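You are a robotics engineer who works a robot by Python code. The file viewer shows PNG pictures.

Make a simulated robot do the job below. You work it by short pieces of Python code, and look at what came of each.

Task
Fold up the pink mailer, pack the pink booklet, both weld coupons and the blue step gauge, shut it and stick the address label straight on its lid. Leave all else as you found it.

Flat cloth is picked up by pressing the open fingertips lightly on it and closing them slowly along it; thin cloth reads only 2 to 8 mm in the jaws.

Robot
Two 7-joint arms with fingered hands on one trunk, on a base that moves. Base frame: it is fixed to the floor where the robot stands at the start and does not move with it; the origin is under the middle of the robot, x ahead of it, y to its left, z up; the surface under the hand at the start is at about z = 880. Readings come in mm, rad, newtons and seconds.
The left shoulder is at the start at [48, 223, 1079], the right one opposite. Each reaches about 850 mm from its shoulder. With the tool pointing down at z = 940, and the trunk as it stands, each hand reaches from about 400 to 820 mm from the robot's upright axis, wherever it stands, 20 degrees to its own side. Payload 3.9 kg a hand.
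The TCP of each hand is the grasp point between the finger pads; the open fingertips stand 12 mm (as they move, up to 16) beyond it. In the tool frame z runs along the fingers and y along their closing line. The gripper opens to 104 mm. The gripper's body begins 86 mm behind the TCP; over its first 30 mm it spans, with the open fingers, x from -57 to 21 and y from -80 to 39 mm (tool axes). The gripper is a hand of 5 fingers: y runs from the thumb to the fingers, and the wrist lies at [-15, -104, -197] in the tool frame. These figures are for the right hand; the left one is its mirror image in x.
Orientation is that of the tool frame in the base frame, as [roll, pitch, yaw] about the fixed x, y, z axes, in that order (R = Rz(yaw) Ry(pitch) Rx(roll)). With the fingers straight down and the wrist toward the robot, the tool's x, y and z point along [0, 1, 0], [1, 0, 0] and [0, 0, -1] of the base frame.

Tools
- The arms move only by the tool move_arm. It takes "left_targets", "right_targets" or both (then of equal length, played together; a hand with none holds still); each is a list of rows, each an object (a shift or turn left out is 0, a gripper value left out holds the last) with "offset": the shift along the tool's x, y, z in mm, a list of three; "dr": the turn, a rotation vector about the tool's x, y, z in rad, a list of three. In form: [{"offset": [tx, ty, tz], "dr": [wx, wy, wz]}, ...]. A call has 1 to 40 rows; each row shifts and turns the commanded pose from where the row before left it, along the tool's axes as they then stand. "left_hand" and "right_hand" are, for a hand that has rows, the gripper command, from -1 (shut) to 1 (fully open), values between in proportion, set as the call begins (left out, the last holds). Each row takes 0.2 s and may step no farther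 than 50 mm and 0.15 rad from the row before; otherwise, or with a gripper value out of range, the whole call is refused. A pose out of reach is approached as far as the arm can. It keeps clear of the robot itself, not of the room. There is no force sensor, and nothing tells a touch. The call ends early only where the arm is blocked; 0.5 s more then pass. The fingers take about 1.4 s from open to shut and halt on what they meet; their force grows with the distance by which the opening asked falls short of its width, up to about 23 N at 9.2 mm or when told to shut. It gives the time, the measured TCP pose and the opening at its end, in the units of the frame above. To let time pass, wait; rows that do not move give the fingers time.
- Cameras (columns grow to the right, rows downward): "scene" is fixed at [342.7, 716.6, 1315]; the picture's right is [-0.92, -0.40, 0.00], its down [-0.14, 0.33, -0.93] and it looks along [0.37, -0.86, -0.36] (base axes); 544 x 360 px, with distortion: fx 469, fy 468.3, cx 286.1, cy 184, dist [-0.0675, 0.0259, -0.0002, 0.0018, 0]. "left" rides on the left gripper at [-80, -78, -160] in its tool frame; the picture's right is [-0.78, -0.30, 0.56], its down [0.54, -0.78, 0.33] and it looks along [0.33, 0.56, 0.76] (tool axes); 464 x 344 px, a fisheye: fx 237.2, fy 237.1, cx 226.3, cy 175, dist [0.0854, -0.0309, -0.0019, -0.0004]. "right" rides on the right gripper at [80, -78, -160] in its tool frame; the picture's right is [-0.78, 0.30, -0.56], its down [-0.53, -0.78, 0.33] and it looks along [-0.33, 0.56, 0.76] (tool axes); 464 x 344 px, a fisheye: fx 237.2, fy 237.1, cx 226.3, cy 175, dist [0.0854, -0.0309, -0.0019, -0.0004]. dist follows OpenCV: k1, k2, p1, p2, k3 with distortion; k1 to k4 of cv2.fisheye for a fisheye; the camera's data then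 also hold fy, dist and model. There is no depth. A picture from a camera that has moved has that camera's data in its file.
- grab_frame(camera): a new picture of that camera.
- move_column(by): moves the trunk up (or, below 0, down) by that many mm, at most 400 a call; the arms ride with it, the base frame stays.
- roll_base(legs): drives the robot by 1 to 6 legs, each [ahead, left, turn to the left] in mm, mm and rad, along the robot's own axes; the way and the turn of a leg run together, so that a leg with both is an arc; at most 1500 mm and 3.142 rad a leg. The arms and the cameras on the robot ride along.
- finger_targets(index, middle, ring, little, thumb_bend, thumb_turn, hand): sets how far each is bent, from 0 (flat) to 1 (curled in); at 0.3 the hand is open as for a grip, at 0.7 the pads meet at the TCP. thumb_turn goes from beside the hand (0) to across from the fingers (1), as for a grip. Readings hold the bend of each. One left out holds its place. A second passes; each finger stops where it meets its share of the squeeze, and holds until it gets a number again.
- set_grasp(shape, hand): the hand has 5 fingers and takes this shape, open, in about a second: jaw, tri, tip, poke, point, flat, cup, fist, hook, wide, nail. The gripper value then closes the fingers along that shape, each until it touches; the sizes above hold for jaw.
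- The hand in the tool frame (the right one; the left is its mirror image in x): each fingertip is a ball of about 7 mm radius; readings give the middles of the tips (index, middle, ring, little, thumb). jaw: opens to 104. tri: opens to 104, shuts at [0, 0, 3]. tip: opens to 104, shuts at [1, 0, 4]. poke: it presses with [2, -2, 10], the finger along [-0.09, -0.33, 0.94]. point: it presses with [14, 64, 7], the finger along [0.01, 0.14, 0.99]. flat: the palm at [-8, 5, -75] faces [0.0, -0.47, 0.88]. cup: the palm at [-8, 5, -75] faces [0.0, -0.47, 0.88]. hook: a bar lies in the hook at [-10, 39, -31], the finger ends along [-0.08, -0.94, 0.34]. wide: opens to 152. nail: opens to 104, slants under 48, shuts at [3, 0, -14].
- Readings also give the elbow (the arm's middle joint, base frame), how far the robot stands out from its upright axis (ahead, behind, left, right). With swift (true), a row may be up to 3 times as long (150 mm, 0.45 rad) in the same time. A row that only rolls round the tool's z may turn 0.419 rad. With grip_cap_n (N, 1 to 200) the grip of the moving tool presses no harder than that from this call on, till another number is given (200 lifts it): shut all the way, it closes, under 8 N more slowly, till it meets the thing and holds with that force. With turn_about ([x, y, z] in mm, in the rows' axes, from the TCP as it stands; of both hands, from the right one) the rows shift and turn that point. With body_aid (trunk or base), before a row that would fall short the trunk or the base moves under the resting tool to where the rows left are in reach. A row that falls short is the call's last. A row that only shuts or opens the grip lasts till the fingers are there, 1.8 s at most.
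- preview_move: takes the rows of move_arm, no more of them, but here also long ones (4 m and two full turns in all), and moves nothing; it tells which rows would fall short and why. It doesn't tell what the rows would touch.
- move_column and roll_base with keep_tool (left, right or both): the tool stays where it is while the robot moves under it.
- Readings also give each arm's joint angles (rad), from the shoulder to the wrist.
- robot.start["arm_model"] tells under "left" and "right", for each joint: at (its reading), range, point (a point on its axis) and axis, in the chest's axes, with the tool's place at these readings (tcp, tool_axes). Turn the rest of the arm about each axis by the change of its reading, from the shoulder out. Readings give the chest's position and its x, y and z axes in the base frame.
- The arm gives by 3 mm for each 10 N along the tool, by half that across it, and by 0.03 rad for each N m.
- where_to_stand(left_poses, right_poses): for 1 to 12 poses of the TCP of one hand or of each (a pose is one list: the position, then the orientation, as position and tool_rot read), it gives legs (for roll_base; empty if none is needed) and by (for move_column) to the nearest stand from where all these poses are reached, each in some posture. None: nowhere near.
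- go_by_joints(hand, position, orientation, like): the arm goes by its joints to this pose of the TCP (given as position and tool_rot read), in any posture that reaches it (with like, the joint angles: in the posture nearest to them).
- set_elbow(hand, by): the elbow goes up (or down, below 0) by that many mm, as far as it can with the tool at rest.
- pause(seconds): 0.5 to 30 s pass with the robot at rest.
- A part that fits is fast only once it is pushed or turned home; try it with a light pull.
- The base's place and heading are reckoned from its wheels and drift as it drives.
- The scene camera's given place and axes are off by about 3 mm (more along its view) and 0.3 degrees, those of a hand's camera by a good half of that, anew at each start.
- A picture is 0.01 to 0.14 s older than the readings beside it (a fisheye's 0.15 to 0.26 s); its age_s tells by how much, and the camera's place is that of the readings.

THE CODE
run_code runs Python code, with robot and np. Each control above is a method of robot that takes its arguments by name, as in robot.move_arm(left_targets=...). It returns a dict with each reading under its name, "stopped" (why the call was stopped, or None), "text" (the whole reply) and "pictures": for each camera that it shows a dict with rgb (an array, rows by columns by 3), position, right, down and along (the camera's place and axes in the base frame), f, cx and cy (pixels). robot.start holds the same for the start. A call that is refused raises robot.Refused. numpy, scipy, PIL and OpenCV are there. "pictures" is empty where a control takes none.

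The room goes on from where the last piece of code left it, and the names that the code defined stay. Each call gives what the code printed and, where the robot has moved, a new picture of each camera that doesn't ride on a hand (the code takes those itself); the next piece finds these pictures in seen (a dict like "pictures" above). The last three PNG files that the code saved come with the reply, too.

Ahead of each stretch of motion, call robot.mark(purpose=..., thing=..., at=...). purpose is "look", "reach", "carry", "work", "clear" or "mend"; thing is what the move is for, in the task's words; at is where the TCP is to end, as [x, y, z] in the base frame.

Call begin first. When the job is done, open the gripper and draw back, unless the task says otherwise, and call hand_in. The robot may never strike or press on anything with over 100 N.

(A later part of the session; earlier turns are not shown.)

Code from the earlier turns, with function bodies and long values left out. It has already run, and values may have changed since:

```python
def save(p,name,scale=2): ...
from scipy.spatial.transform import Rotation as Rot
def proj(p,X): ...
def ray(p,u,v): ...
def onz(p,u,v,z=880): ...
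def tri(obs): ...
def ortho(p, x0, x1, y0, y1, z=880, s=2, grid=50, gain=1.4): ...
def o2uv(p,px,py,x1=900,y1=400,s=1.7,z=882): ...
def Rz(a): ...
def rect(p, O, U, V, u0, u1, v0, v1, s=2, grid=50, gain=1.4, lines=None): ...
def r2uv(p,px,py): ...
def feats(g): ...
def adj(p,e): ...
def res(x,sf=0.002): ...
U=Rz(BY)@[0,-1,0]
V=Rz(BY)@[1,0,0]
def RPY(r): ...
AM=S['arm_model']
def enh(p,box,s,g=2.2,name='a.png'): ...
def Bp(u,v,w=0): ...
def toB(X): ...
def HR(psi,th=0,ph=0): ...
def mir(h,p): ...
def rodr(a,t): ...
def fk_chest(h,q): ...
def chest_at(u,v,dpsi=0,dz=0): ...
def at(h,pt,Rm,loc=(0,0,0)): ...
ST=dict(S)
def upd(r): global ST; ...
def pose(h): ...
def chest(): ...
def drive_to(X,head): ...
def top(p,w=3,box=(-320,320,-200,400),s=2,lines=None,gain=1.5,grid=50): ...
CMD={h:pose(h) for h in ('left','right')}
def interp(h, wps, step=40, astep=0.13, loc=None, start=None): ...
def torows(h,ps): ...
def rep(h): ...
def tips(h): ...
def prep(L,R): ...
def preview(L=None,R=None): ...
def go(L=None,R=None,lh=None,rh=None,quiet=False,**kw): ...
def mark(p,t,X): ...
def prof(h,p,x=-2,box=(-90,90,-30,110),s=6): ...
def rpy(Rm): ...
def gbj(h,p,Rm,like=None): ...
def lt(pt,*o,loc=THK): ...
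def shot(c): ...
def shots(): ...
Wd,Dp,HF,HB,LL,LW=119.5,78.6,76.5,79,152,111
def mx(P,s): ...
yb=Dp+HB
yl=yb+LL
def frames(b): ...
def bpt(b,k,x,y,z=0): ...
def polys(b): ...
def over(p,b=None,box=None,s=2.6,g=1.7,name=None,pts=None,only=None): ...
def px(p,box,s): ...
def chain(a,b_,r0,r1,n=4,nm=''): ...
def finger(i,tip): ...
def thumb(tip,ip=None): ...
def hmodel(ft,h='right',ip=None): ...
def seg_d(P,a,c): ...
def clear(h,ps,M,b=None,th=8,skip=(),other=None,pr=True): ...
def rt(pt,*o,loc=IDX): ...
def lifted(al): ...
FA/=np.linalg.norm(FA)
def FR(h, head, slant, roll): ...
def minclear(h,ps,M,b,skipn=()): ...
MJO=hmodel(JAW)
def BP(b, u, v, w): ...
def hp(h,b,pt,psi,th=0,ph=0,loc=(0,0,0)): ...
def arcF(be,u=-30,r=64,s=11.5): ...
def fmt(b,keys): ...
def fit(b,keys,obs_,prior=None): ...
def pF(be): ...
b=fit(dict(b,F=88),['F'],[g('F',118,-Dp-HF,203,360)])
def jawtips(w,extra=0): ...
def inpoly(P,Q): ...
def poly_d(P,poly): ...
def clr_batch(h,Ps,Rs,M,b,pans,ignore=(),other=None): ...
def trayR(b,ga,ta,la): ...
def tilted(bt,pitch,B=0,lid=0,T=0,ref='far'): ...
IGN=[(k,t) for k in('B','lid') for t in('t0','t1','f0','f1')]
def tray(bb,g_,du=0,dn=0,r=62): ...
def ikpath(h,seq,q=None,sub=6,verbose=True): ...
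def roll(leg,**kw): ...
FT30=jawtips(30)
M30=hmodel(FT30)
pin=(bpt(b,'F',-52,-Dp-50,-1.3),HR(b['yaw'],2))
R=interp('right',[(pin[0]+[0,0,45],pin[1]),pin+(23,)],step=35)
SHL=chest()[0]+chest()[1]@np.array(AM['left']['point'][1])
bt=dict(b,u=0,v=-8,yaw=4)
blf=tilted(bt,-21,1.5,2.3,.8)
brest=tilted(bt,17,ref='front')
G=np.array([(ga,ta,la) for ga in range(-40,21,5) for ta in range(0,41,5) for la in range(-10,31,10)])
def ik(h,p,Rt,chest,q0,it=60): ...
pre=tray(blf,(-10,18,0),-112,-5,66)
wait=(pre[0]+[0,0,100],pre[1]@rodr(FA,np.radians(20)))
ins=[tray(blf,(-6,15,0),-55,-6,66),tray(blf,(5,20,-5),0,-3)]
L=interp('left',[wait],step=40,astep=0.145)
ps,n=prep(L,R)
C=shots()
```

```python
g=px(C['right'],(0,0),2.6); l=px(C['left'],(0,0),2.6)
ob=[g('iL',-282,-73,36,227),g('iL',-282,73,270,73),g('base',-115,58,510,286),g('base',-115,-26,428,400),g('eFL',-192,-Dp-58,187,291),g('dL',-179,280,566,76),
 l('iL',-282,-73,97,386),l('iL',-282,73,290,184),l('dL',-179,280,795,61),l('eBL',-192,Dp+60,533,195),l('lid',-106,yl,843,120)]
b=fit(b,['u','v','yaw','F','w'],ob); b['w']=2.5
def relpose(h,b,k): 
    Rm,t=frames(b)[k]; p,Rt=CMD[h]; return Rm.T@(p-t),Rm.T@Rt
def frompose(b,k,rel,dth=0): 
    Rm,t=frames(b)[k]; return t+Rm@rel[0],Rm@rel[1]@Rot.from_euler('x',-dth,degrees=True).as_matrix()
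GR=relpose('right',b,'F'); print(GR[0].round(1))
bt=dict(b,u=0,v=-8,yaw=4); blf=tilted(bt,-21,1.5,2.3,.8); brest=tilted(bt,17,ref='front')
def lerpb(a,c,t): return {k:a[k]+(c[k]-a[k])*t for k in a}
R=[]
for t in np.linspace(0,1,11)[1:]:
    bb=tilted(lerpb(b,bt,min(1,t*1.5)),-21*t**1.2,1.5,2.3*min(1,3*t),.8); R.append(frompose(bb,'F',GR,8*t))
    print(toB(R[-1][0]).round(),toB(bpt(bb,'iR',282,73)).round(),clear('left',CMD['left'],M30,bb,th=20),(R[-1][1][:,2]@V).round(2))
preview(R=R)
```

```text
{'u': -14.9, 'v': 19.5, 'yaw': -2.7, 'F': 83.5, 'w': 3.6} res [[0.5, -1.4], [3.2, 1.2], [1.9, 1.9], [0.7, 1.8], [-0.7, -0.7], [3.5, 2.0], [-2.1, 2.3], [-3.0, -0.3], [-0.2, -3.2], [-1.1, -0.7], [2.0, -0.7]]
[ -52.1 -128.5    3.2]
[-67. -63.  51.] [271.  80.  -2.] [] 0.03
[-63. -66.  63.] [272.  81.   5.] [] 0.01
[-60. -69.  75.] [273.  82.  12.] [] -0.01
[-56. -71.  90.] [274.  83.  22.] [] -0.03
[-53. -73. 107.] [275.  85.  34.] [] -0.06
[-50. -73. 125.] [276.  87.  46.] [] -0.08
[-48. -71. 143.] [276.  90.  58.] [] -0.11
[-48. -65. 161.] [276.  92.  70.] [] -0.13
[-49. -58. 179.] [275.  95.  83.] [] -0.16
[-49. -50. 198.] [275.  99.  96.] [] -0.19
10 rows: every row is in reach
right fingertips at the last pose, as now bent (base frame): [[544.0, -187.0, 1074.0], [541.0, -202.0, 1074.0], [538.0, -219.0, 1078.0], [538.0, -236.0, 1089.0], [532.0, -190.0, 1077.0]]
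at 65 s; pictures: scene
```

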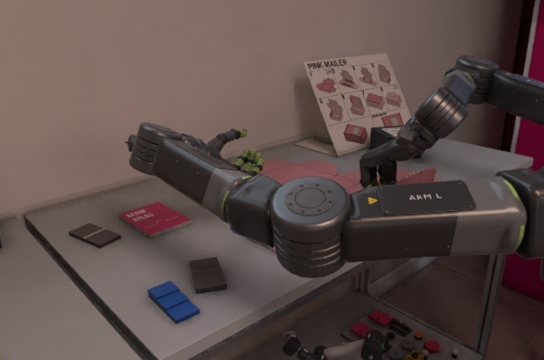

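```python
R=[]
for t in np.linspace(0,1,11)[1:]:
    k=min(1,2.5*t); bb=tilted(lerpb(b,bt,min(1,t*1.4)),-21*t,1.5*k,2.3*k,.8*k); R.append(frompose(bb,'F',GR,8*t))
pre=tray(blf,(-10,18,0),-118,-5,66)
L=[CMD['left']]*6+interp('left',[(pre[0]+[0,0,35],pre[1])],step=15)
mark('carry','pink mailer',R[-1][0])
go(L,R)
C=shots(); over(C['right'],blf,name='a.png'); over(C['left'],blf,name='c.png',g=2.2); over(C['scene'],blf,(120,60,480,280),4,name='b.png')
```

```text
left tcp [-246.9  143.6  108.1] err [-0.3  4.   0.2] rot err 0.008 w 31.1 q [ 1.43  0.89 -1.16  1.04  2.51 -1.39  2.08] elb [-469. -215.  147.]
right tcp [-48.3 -50.3 196.5] err [ 1.  -0.4 -1.2] rot err 0.003 w 0.0 q [ 2.11  0.22 -1.35  1.68  1.57 -1.7   1.34] elb [ 276. -135.  333.]
at 67 s; pictures: scene, a.png, c.png, b.png
```

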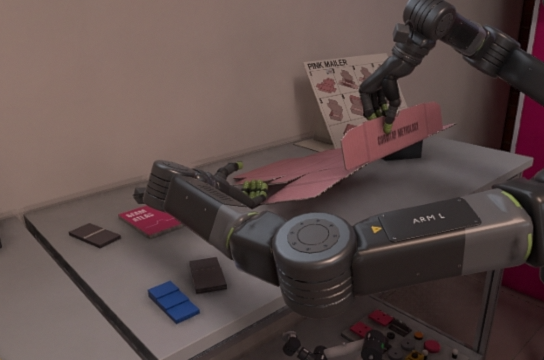

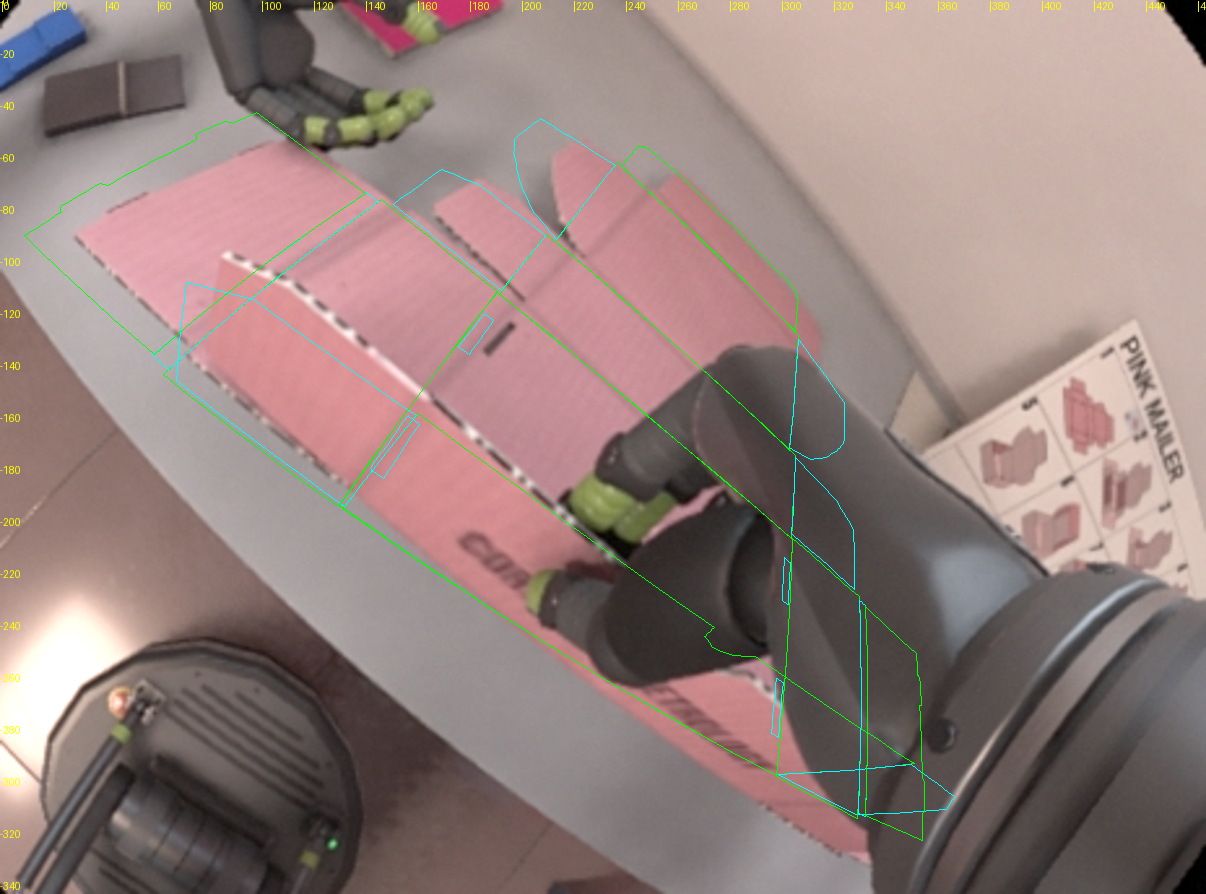

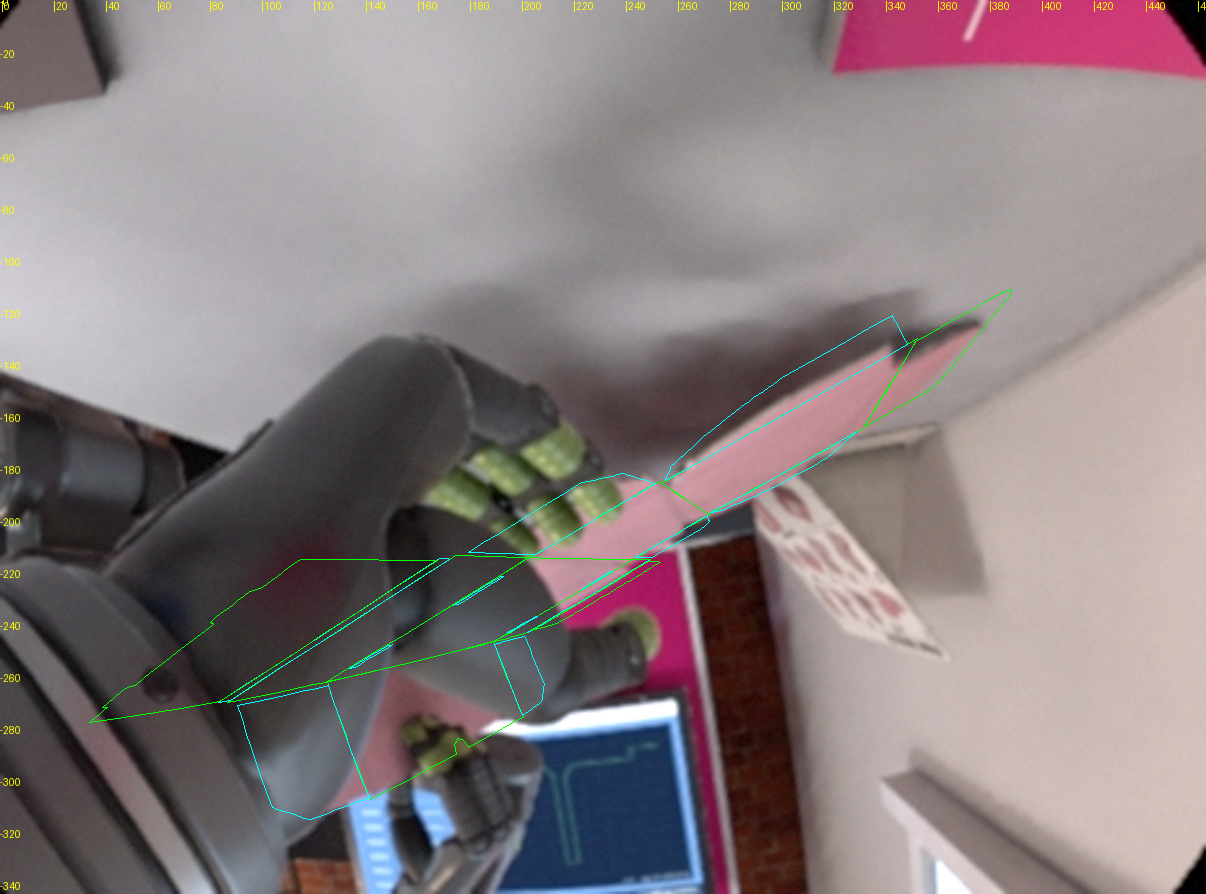

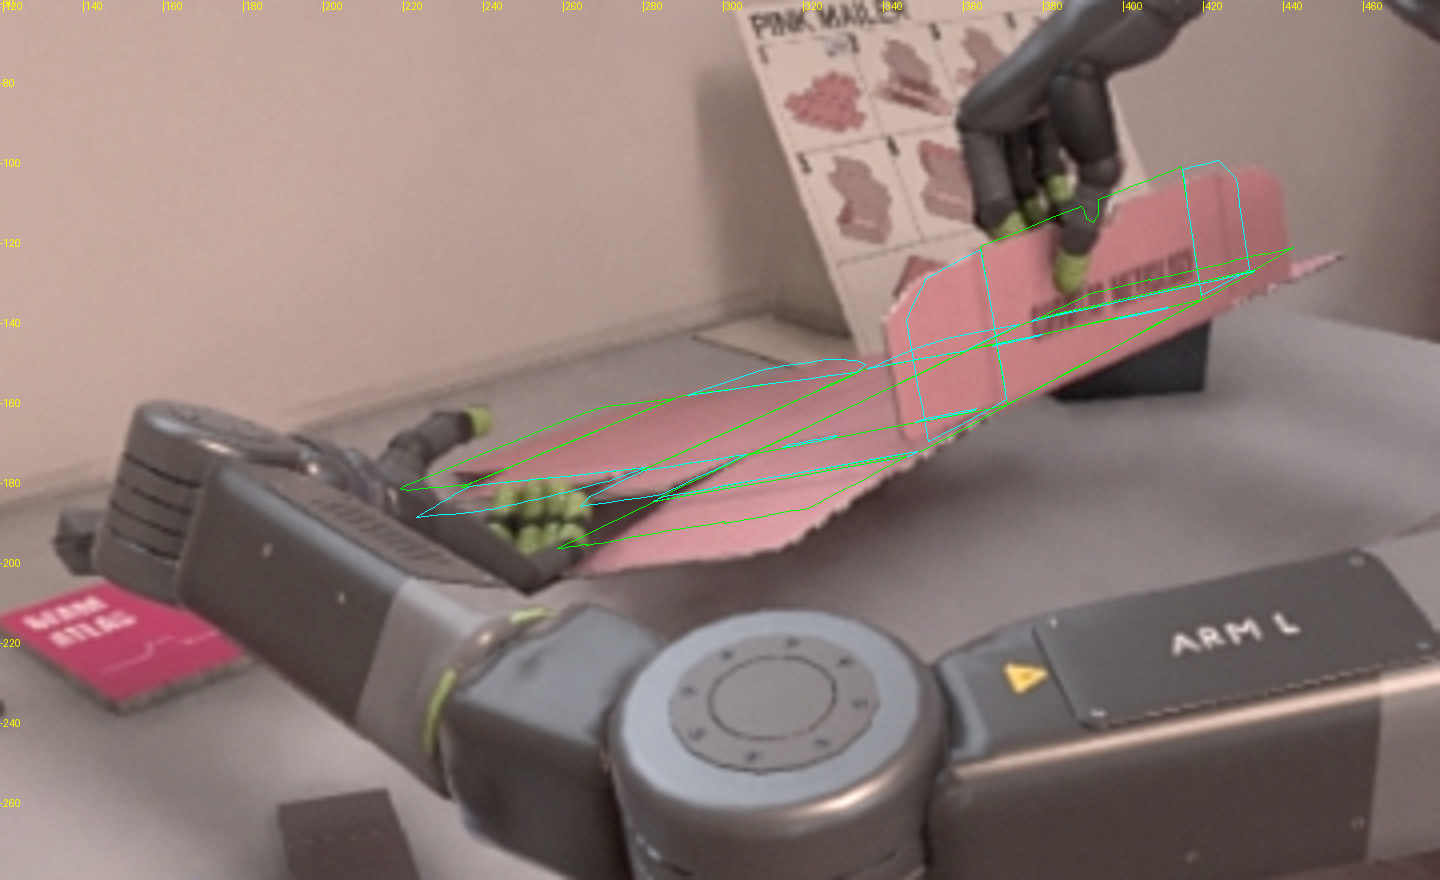

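```python
g=px(C['right'],(0,0),2.6); l=px(C['left'],(0,0),2.6); f=px(C['scene'],(120,60),4)
ob=[g('iL',-282,-73,76,235),g('base',-115,58,513,325),g('base',-115,26,486,352),g('eFL',-192,-Dp-58,226,256),g('eBL',-192,Dp+3.5,434,207),g('eBL',-192,Dp+60,479,180),g('base',-Wd,Dp,524,300),g('B',-111,yb,585,257),g('F',-118,-Dp-HF,426,398),
 l('dL',-179,280,890,345),l('T',-106,yl+60,980,324),
 f('iL',-282,-73,790,545),f('iR',282,-73,1345,257),f('eFL',-192,-Dp-58,886,322),f('eFR',192,-Dp-58,1281,178),f('F',118,-Dp-HF,1218,172),f('F',-118,-Dp,1003,402)]
bl=fit(blf,['u','v','w','yaw','pitch','roll','F','oL','sL','B','lid'],ob)
over(C['right'],bl,name='a.png'); over(C['left'],bl,name='c.png',g=2.2); over(C['scene'],bl,(120,60,480,280),4,name='b.png')
print(clear('left',pose('left'),M30,bl,th=20)); print([toB(bpt(bl,*k)).round() for k in [('iR',282,73),('iL',-282,73),('T',-100,380),('T',100,380),('B',-103,140)]])
```

```text
{'u': 5.4, 'v': 3.2, 'w': 124.7, 'yaw': -2.4, 'pitch': -18.8, 'roll': -0.6, 'F': 87.6, 'oL': 8.8, 'sL': -28.8, 'B': -2.8, 'lid': 4.0} res [[-1.7, 1.9], [1.1, -0.1], [-0.0, 1.5], [-2.6, -0.3], [-0.8, -0.5], [0.7, -0.0], [1.1, 0.4], [0.5, 1.8], [1.4, 0.3], [2.7, -1.4], [0.5, -0.7], [-1.4, -1.8], [2.3, -1.0], [-1.4, -0.3], [0.0, 1.1], [-0.9, -0.3], [-0.9, 1.3]]
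['iL/f3 -5', 'iL/t3 8']
[array([290.,  62., 104.]), array([-268.,   77.,   82.]), array([-80., 367.,   3.]), array([120., 359.,   5.]), array([-92., 138.,  76.])]
at 67 s; pictures: a.png, c.png, b.png
```

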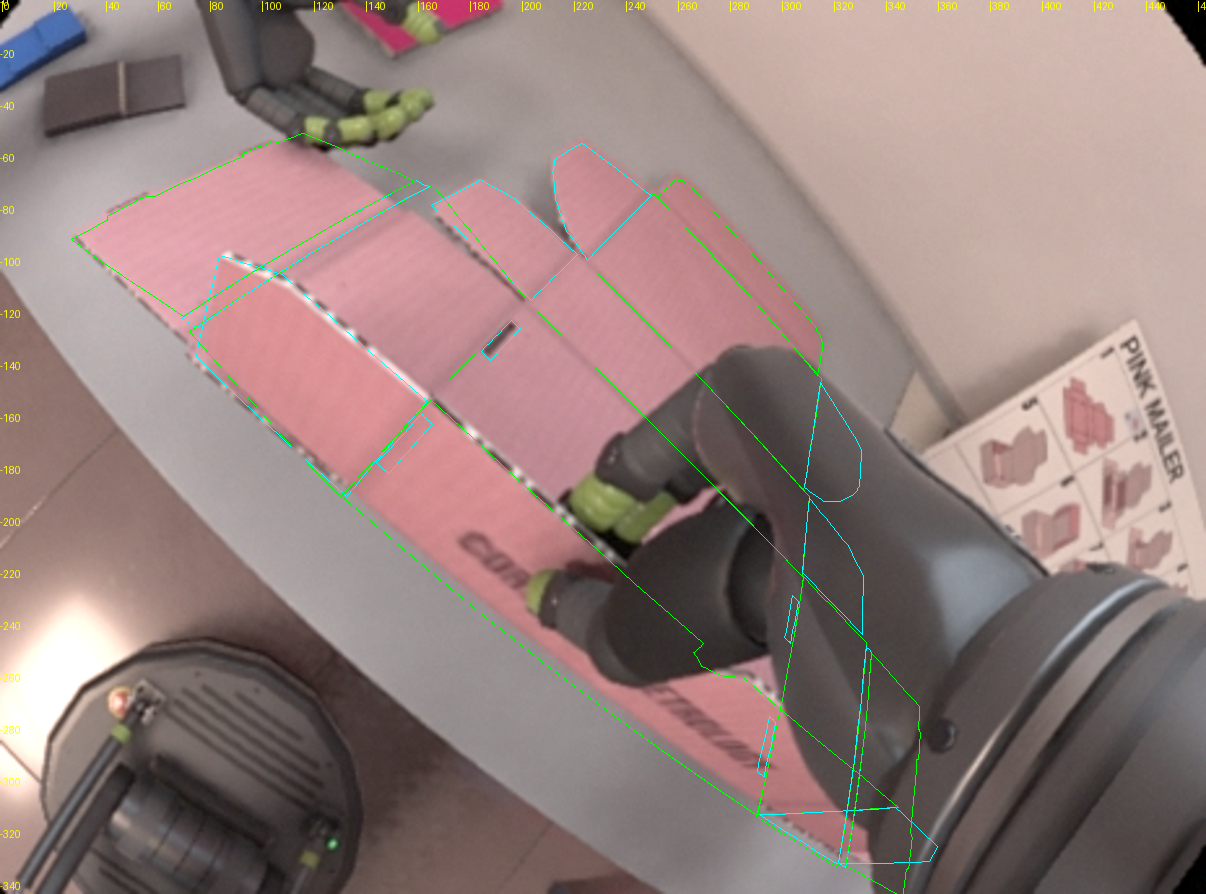

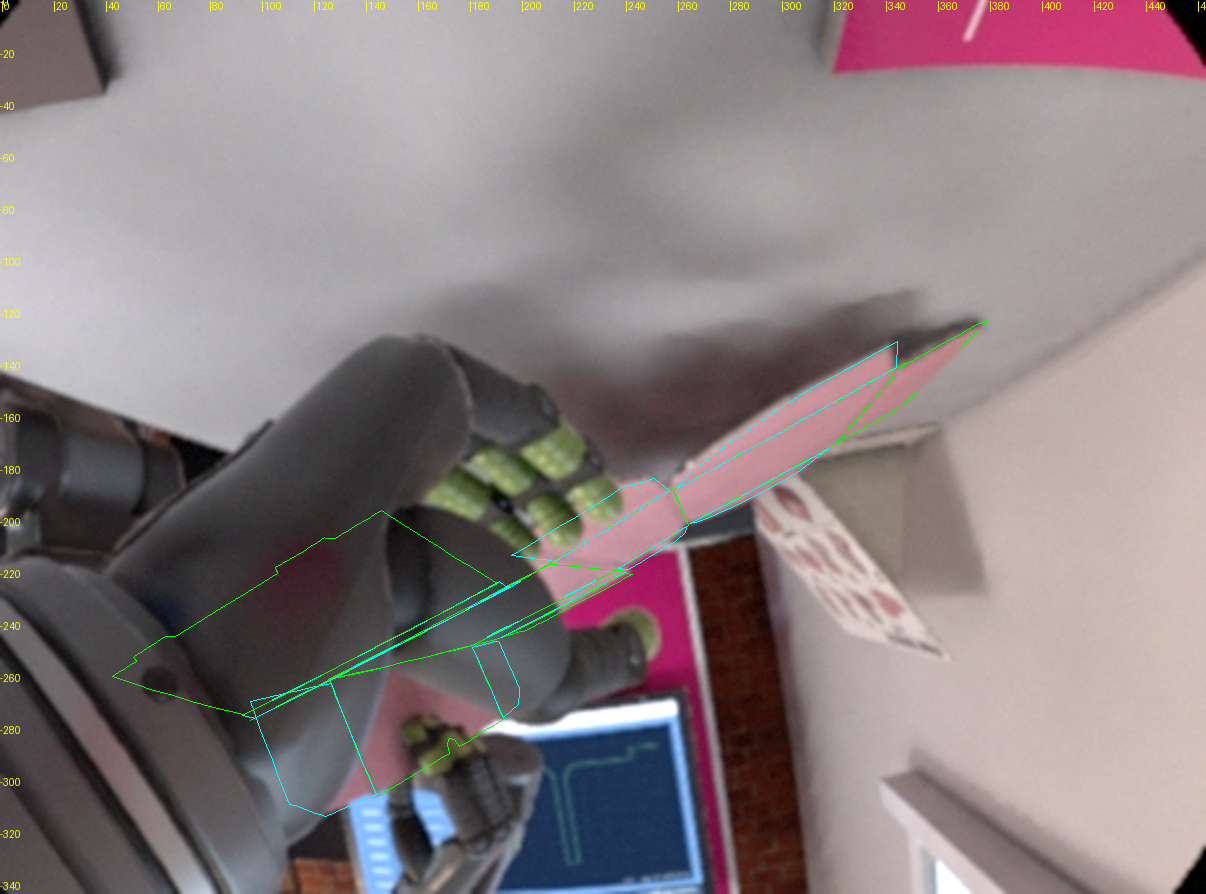

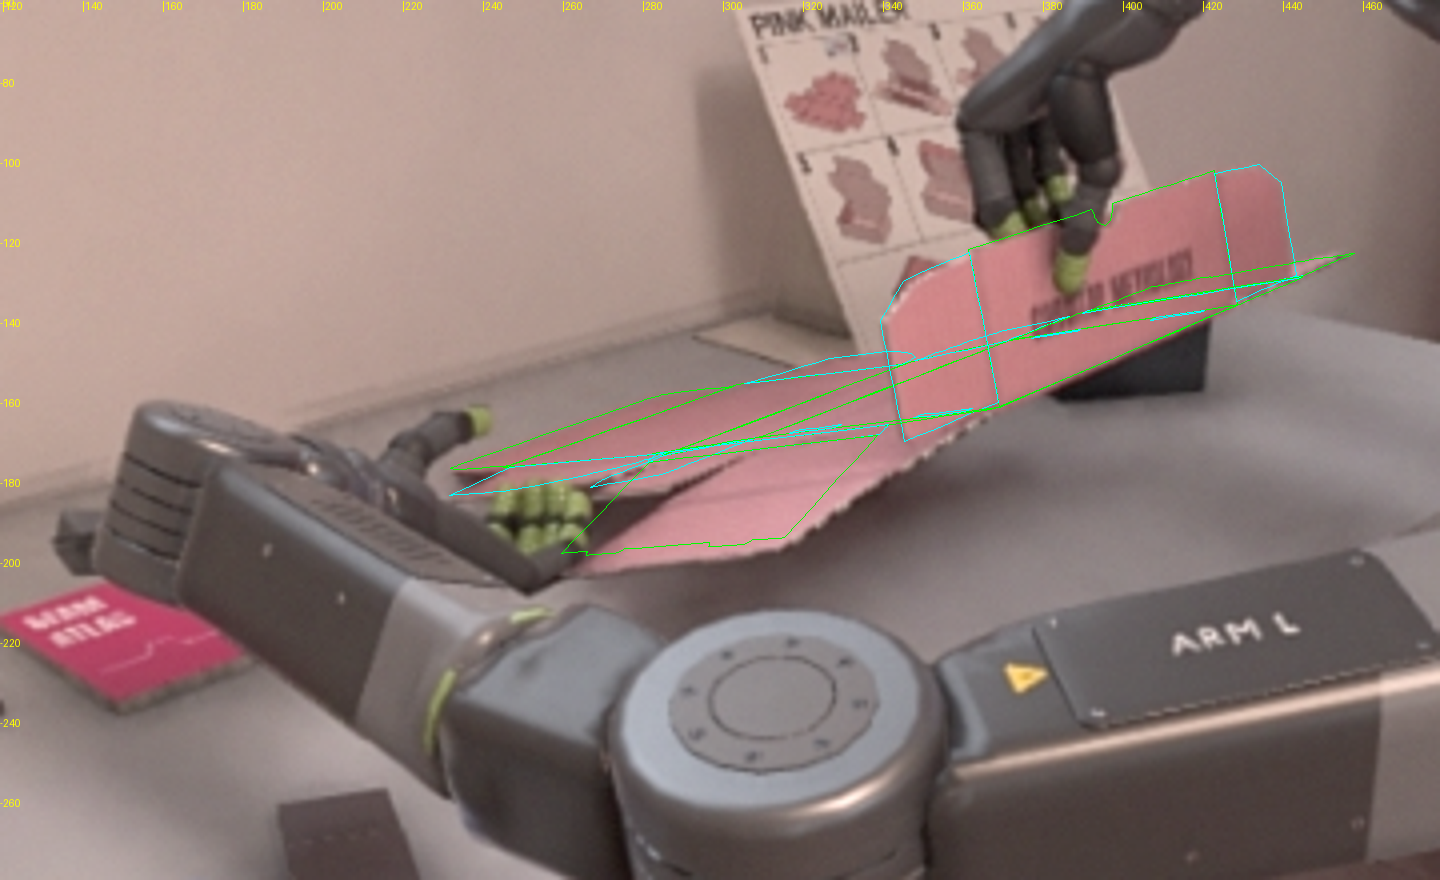

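```python
p0,Rm=CMD['left']
L=interp('left',[(p0+22*V+14*U+[0,0,2],Rm),(p0+20*V+22*U+[0,0,-28],Rm)],step=16)
preview(L)
mark('reach','pink mailer back wall',L[-1][0])
go(L); print(tips('left').round())
C=shots(); bl.update(oL=0,sL=0); over(C['right'],bl,name='a.png'); over(C['left'],bl,name='c.png',g=2.2); over(C['scene'],bl,(120,60,480,280),4,name='b.png')
```

```text
4 rows: every row is in reach
left fingertips at the last pose, as now bent (base frame): [[793.0, -96.0, 938.0], [777.0, -95.0, 944.0], [761.0, -91.0, 947.0], [745.0, -79.0, 948.0], [802.0, -85.0, 980.0]]
left tcp [-225.7  162.3   79.3] err [-1.1  2.7 -0.6] rot err 0.004 w 31.1 q [ 1.4   0.8  -1.16  0.94  2.48 -1.37  2.03] elb [-444. -198.  131.]
[[-217.  164.   58.]
 [-212.  149.   63.]
 [-213.  132.   67.]
 [-218.  113.   67.]
 [-230.  168.  100.]]
at 69 s; pictures: scene, a.png, c.png, b.png
```

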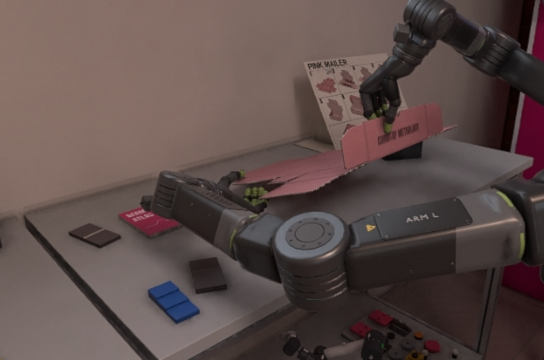

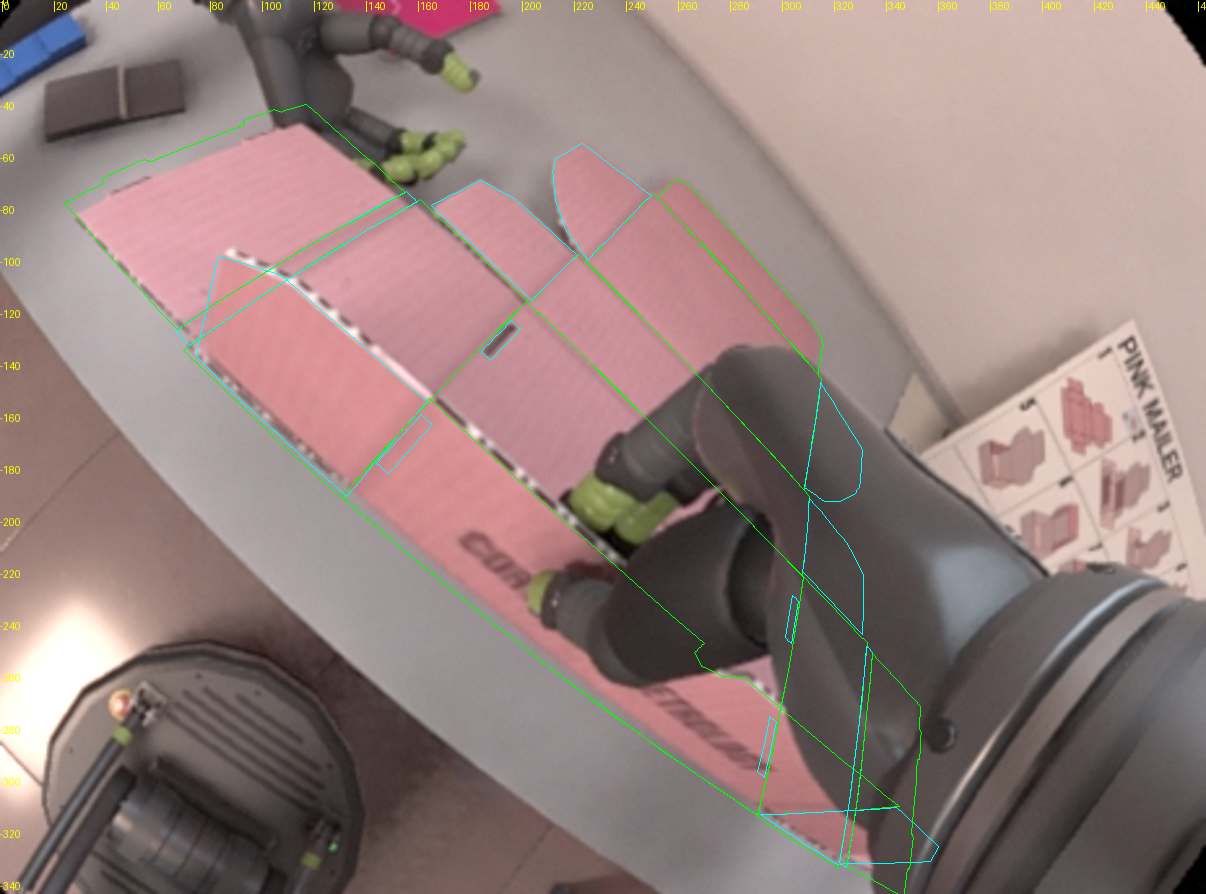

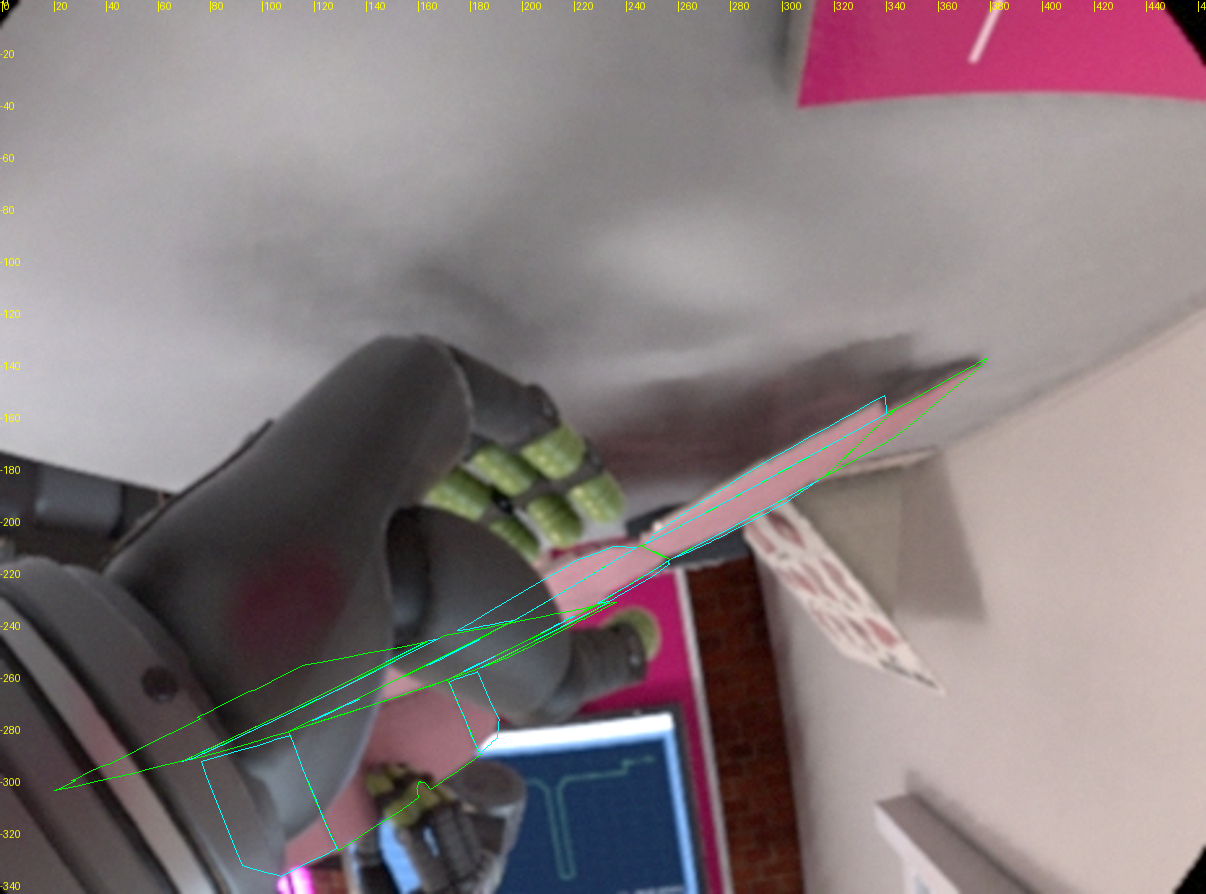

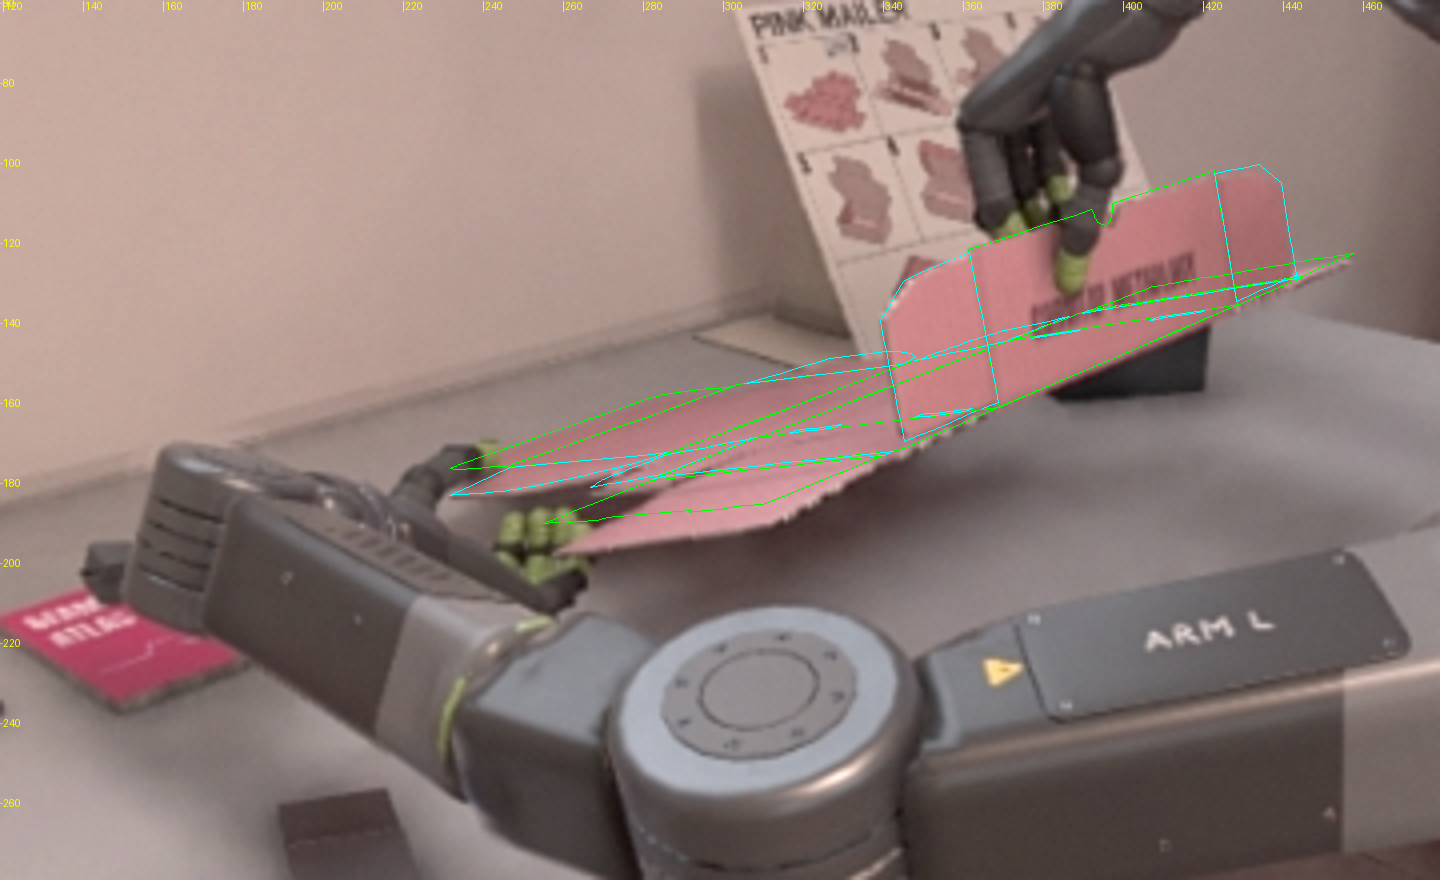

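```python
bl.update(oL=-3,sL=-5,B=0,lid=2,pitch=-19.3,w=124.5)
print(toB(bpt(bl,'B',-103,140)),toB(bpt(bl,'T',0,381)))
bt=dict(b,u=2,v=-8,yaw=-2.4,F=87.5,w=2.5)
brest=tilted(bt,17,ref='front')
IG2=IGN+[('dL','t0'),('eBL','t1'),('eBL','t2'),('eBL','t0'),('B','t2')]
def opt(bb,du,dn,r_,pref,rng=None,other=None,dmax=608):
    G=np.array([(ga,ta,la) for ga in range(-25,31,5) for ta in range(5,36,5) for la in range(-10,21,5)])
    c=bpt(bb,'B',-103+du,Dp+r_,-2.6-7.2+dn)
    Rs=np.array([trayR(bb,*g_) for g_ in G]); Ps=c-Rs@mir('left',FT30[1])
    m,why=clr_batch('left',Ps,Rs,M30,bb,['eBL','dL','lid','B','oL','iL','base'],IG2,other)
    d=np.linalg.norm(Ps+Rs@[15,-104,-197]-SHL,axis=1); sc=np.minimum(m,9)-np.maximum(0,d-dmax)-0.03*np.abs(G-pref).sum(1)
    print(du,toB(c).round(),[(tuple(int(t) for t in G[i]),round(m[i]),why[i],round(d[i])) for i in np.argsort(-sc)[:2]])
for du,dn,r_ in [(-85,-6,72),(-55,-6,68),(-25,-5,64),(0,-3,62)]: opt(bl,du,dn,r_,[-5,18,0])
opt(brest,0,0,62,[5,20,-3]); opt(tilted(bt,9,30,ref='front'),0,0,62,[10,20,-3])
hold=hp('right',bt,(-62,-50,13),0,-2)
for be in (55,90,120,135): opt(dict(bt,B=be,lid=min(0,122-be)),0,0,62,[20,22,-3],other=(hold,MJO))
for be in (110,122,135): print(clear('right',hold,MJO,dict(bt,B=be,lid=min(0,122-be)),th=8))
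```

```text
[-92.0355607  139.0641241   77.13230507] [ 20.31964682 365.18283259   6.93072811]
-85 [-177.  147.   58.] [((-10, 20, 0), 11, 'table/knuck', 594), ((-5, 20, -5), 10, 'table/knuck', 603)]
-55 [-147.  142.   59.] [((-5, 20, 0), 10, 'table/knuck', 601), ((-5, 15, 0), 12, 'eBL/f1', 603)]
-25 [-117.  138.   62.] [((-5, 15, 0), 11, 'eBL/f1', 592), ((-5, 20, 5), 9, 'eBL/th', 599)]
0 [-92. 135.  65.] [((5, 15, -10), 5, 'eBL/palm', 602), ((0, 15, -10), 5, 'eBL/palm', 583)]
0 [-95. 130.  57.] [((10, 20, 0), 7, 'table/knuck', 605), ((10, 15, 0), 5, 'eBL/palm', 595)]
0 [-95. 127.  58.] [((20, 20, 0), 8, 'eBL/t3', 604), ((15, 20, 0), 7, 'dL/f0', 591)]
0 [-96. 118.  48.] [((20, 20, 0), 8, 'eBL/t3', 572), ((25, 20, 0), 8, 'eBL/t3', 580)]
0 [-97.  85.  64.] [((15, 30, 0), 9, 'dL/f0', 532), ((20, 25, 0), 9, 'dL/f0', 508)]
0 [-99.  52.  61.] [((15, 30, 0), 9, 'dL/f0', 477), ((20, 25, 0), 9, 'dL/f0', 448)]
0 [-99.  38.  53.] [((20, 30, 0), 9, 'dL/f0', 439), ((25, 25, 0), 8, 'dL/f0', 411)]
['base/t1 -3', 'base/t0 -2', 'F/th -7', 'table/t1 -0', 'table/t0 1']
['base/t1 -3', 'base/t0 -2', 'F/th -7', 'table/t1 -0', 'table/t0 1']
['base/t1 -3', 'base/t0 -2', 'F/th -7', 'lid/f3 6', 'lid/knuck 6', 'table/t1 -0', 'table/t0 1']
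at 69 s; pictures: none, as the robot has not moved
```

```python
L=interp('left',[tray(bl,(-8,19,0),-85,-6,72),tray(bl,(-5,17,0),-55,-6,68),tray(bl,(-3,16,0),-25,-5,64),tray(bl,(3,18,-5),0,-3)],step=22)
for p_ in L: print(clear('left',p_,M30,bl,th=7))
mark('reach','pink mailer back wall',L[-1][0])
go(L); print(tips('left').round())
C=shots(); over(C['right'],bl,name='a.png'); over(C['left'],bl,name='c.png',g=2.2)
```

```text
[]
[]
['eBL/t1 6']
['eBL/t1 6']
['eBL/t1 6']
['eBL/t1 5', 'eBL/t0 6', 'dL/t0 7']
['B/t0 3', 'B/t1 4', 'lid/t0 4', 'eBL/t0 4', 'eBL/t1 4', 'dL/t0 4']
['B/t0 2', 'B/t1 3', 'lid/t0 2', 'eBL/th 6', 'dL/t0 5']
left tcp [-103.9  152.4   79.2] err [ 0.4  0.8 -1. ] rot err 0.006 w 31.2 q [ 1.41  0.49 -1.12  0.74  2.44 -1.53  1.86] elb [-361. -144.  128.]
[[ -93.  153.   59.]
 [ -94.  137.   63.]
 [ -99.  121.   65.]
 [-110.  104.   63.]
 [-109.  158.  100.]]
at 71 s; pictures: scene, a.png, c.png
```

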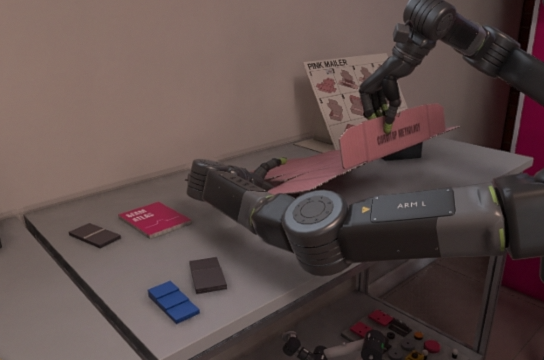

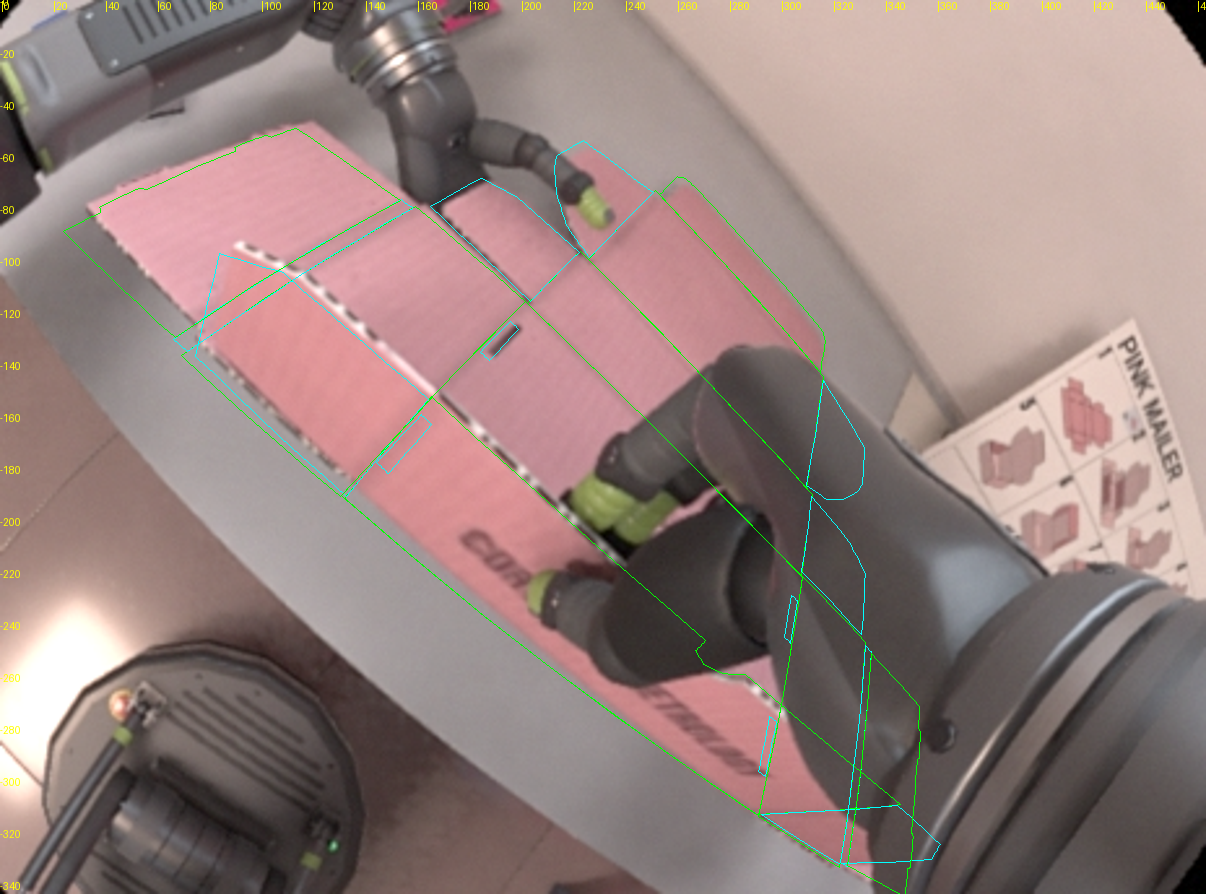

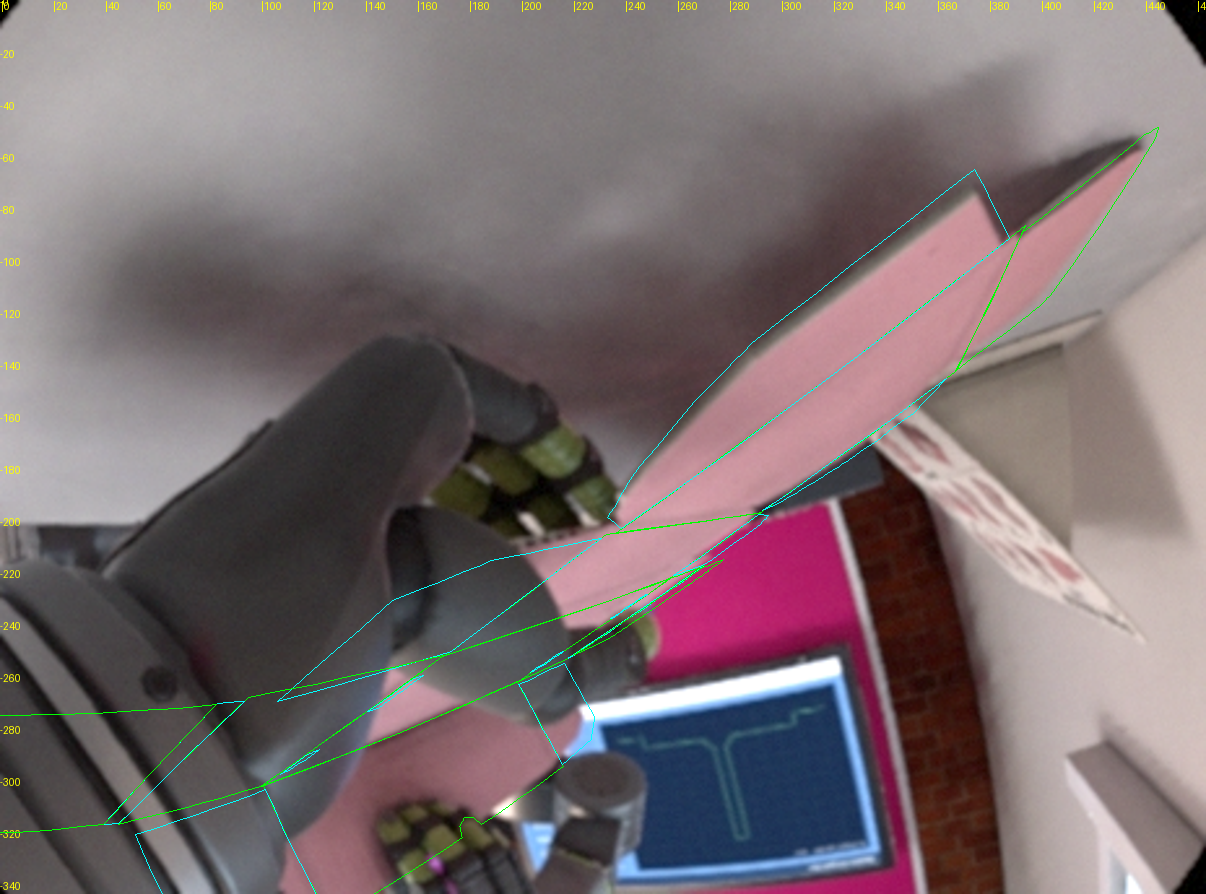

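```python
bl['yaw']=-3; bt['yaw']=-3; brest=tilted(bt,17,ref='front')
GR=relpose('right',bl,'F')
KC=('B',-103,Dp+62,-9.8)
c0=toB(bpt(bl,*KC)); c1=toB(bpt(brest,*KC))+[0,0,1]
L=[];R=[]
for t in np.linspace(0,1,11)[1:]:
    bb=lerpb(bl,brest,t); d=c0+(c1-c0)*t-toB(bpt(bb,*KC)); bb['u']+=d[0]; bb['v']+=d[1]; bb['w']+=d[2]
    L.append(tray(bb,(3+7*t,18+2*t,-5+3*t),0,0)); R.append(frompose(bb,'F',GR,-15*t))
    print(toB(R[-1][0]).round(),toB(bpt(bb,'iR',282,73)).round(),clear('left',L[-1],M30,bb,th=3))
preview(L,R)
```

```text
[-50. -58. 185.] [290.  55.  98.] ['B/t0 -1', 'B/t1 0', 'lid/t0 -1', 'dL/t0 3']
[-51. -66. 171.] [290.  53.  93.] ['B/t0 -1', 'B/t1 0', 'lid/t0 -1']
[-51. -73. 157.] [289.  50.  87.] ['B/t0 -1', 'B/t1 -0', 'lid/t0 -1']
[-52. -79. 143.] [289.  49.  82.] ['B/t0 -1', 'B/t1 0', 'lid/t0 -1']
[-52. -84. 129.] [289.  47.  76.] ['B/t0 -1', 'B/t1 -0', 'lid/t0 -1']
[-53. -89. 114.] [288.  46.  71.] ['B/t0 -1', 'B/t1 -0', 'lid/t0 -1']
[-53. -92.  99.] [288.  45.  65.] ['B/t0 -1', 'B/t1 0', 'lid/t0 -1']
[-53. -95.  84.] [288.  44.  59.] ['B/t0 -1', 'B/t1 -0', 'lid/t0 -1']
[-54. -96.  68.] [287.  44.  53.] ['B/t0 -1', 'B/t1 0', 'lid/t0 -1']
[-54. -97.  53.] [287.  44.  48.] ['B/t0 -0', 'B/t1 -0', 'lid/t0 -0']
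10 rows: every row is in reach
left fingertips at the last pose, as now bent (base frame): [[744.0, -209.0, 942.0], [730.0, -201.0, 937.0], [719.0, -191.0, 930.0], [713.0, -175.0, 919.0], [734.0, -188.0, 980.0]]
right fingertips at the last pose, as now bent (base frame): [[503.0, -169.0, 930.0], [497.0, -184.0, 932.0], [492.0, -200.0, 937.0], [490.0, -215.0, 949.0], [489.0, -171.0, 930.0]]
at 71 s; pictures: scene
```

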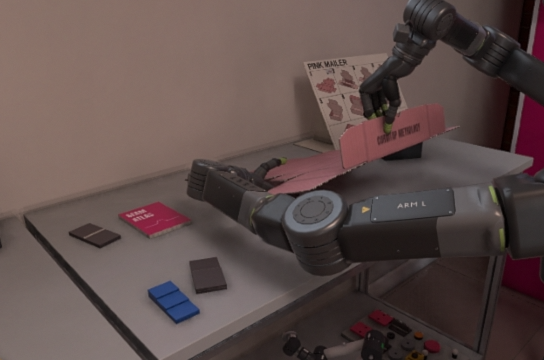

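```python
mark('carry','pink mailer',R[-1][0])
go(L,R)
C=shots(); over(C['right'],brest,name='a.png'); over(C['left'],brest,name='c.png',g=2.2); over(C['scene'],brest,(120,60,480,280),4,name='b.png')
```

```text
left tcp [-105.   141.4   79.1] err [ 0.2  3.3 -0.7] rot err 0.006 w 30.4 q [ 1.39  0.47 -1.02  0.72  2.33 -1.53  1.27] elb [-357. -141.  115.]
right tcp [-53.8 -95.3  53. ] err [0.3 2.  0.1] rot err 0.003 w 0.0 q [ 2.01  0.1  -1.67  2.19  1.04 -1.71  1.92] elb [ 237. -116.  293.]
at 74 s; pictures: scene, a.png, c.png, b.png
```

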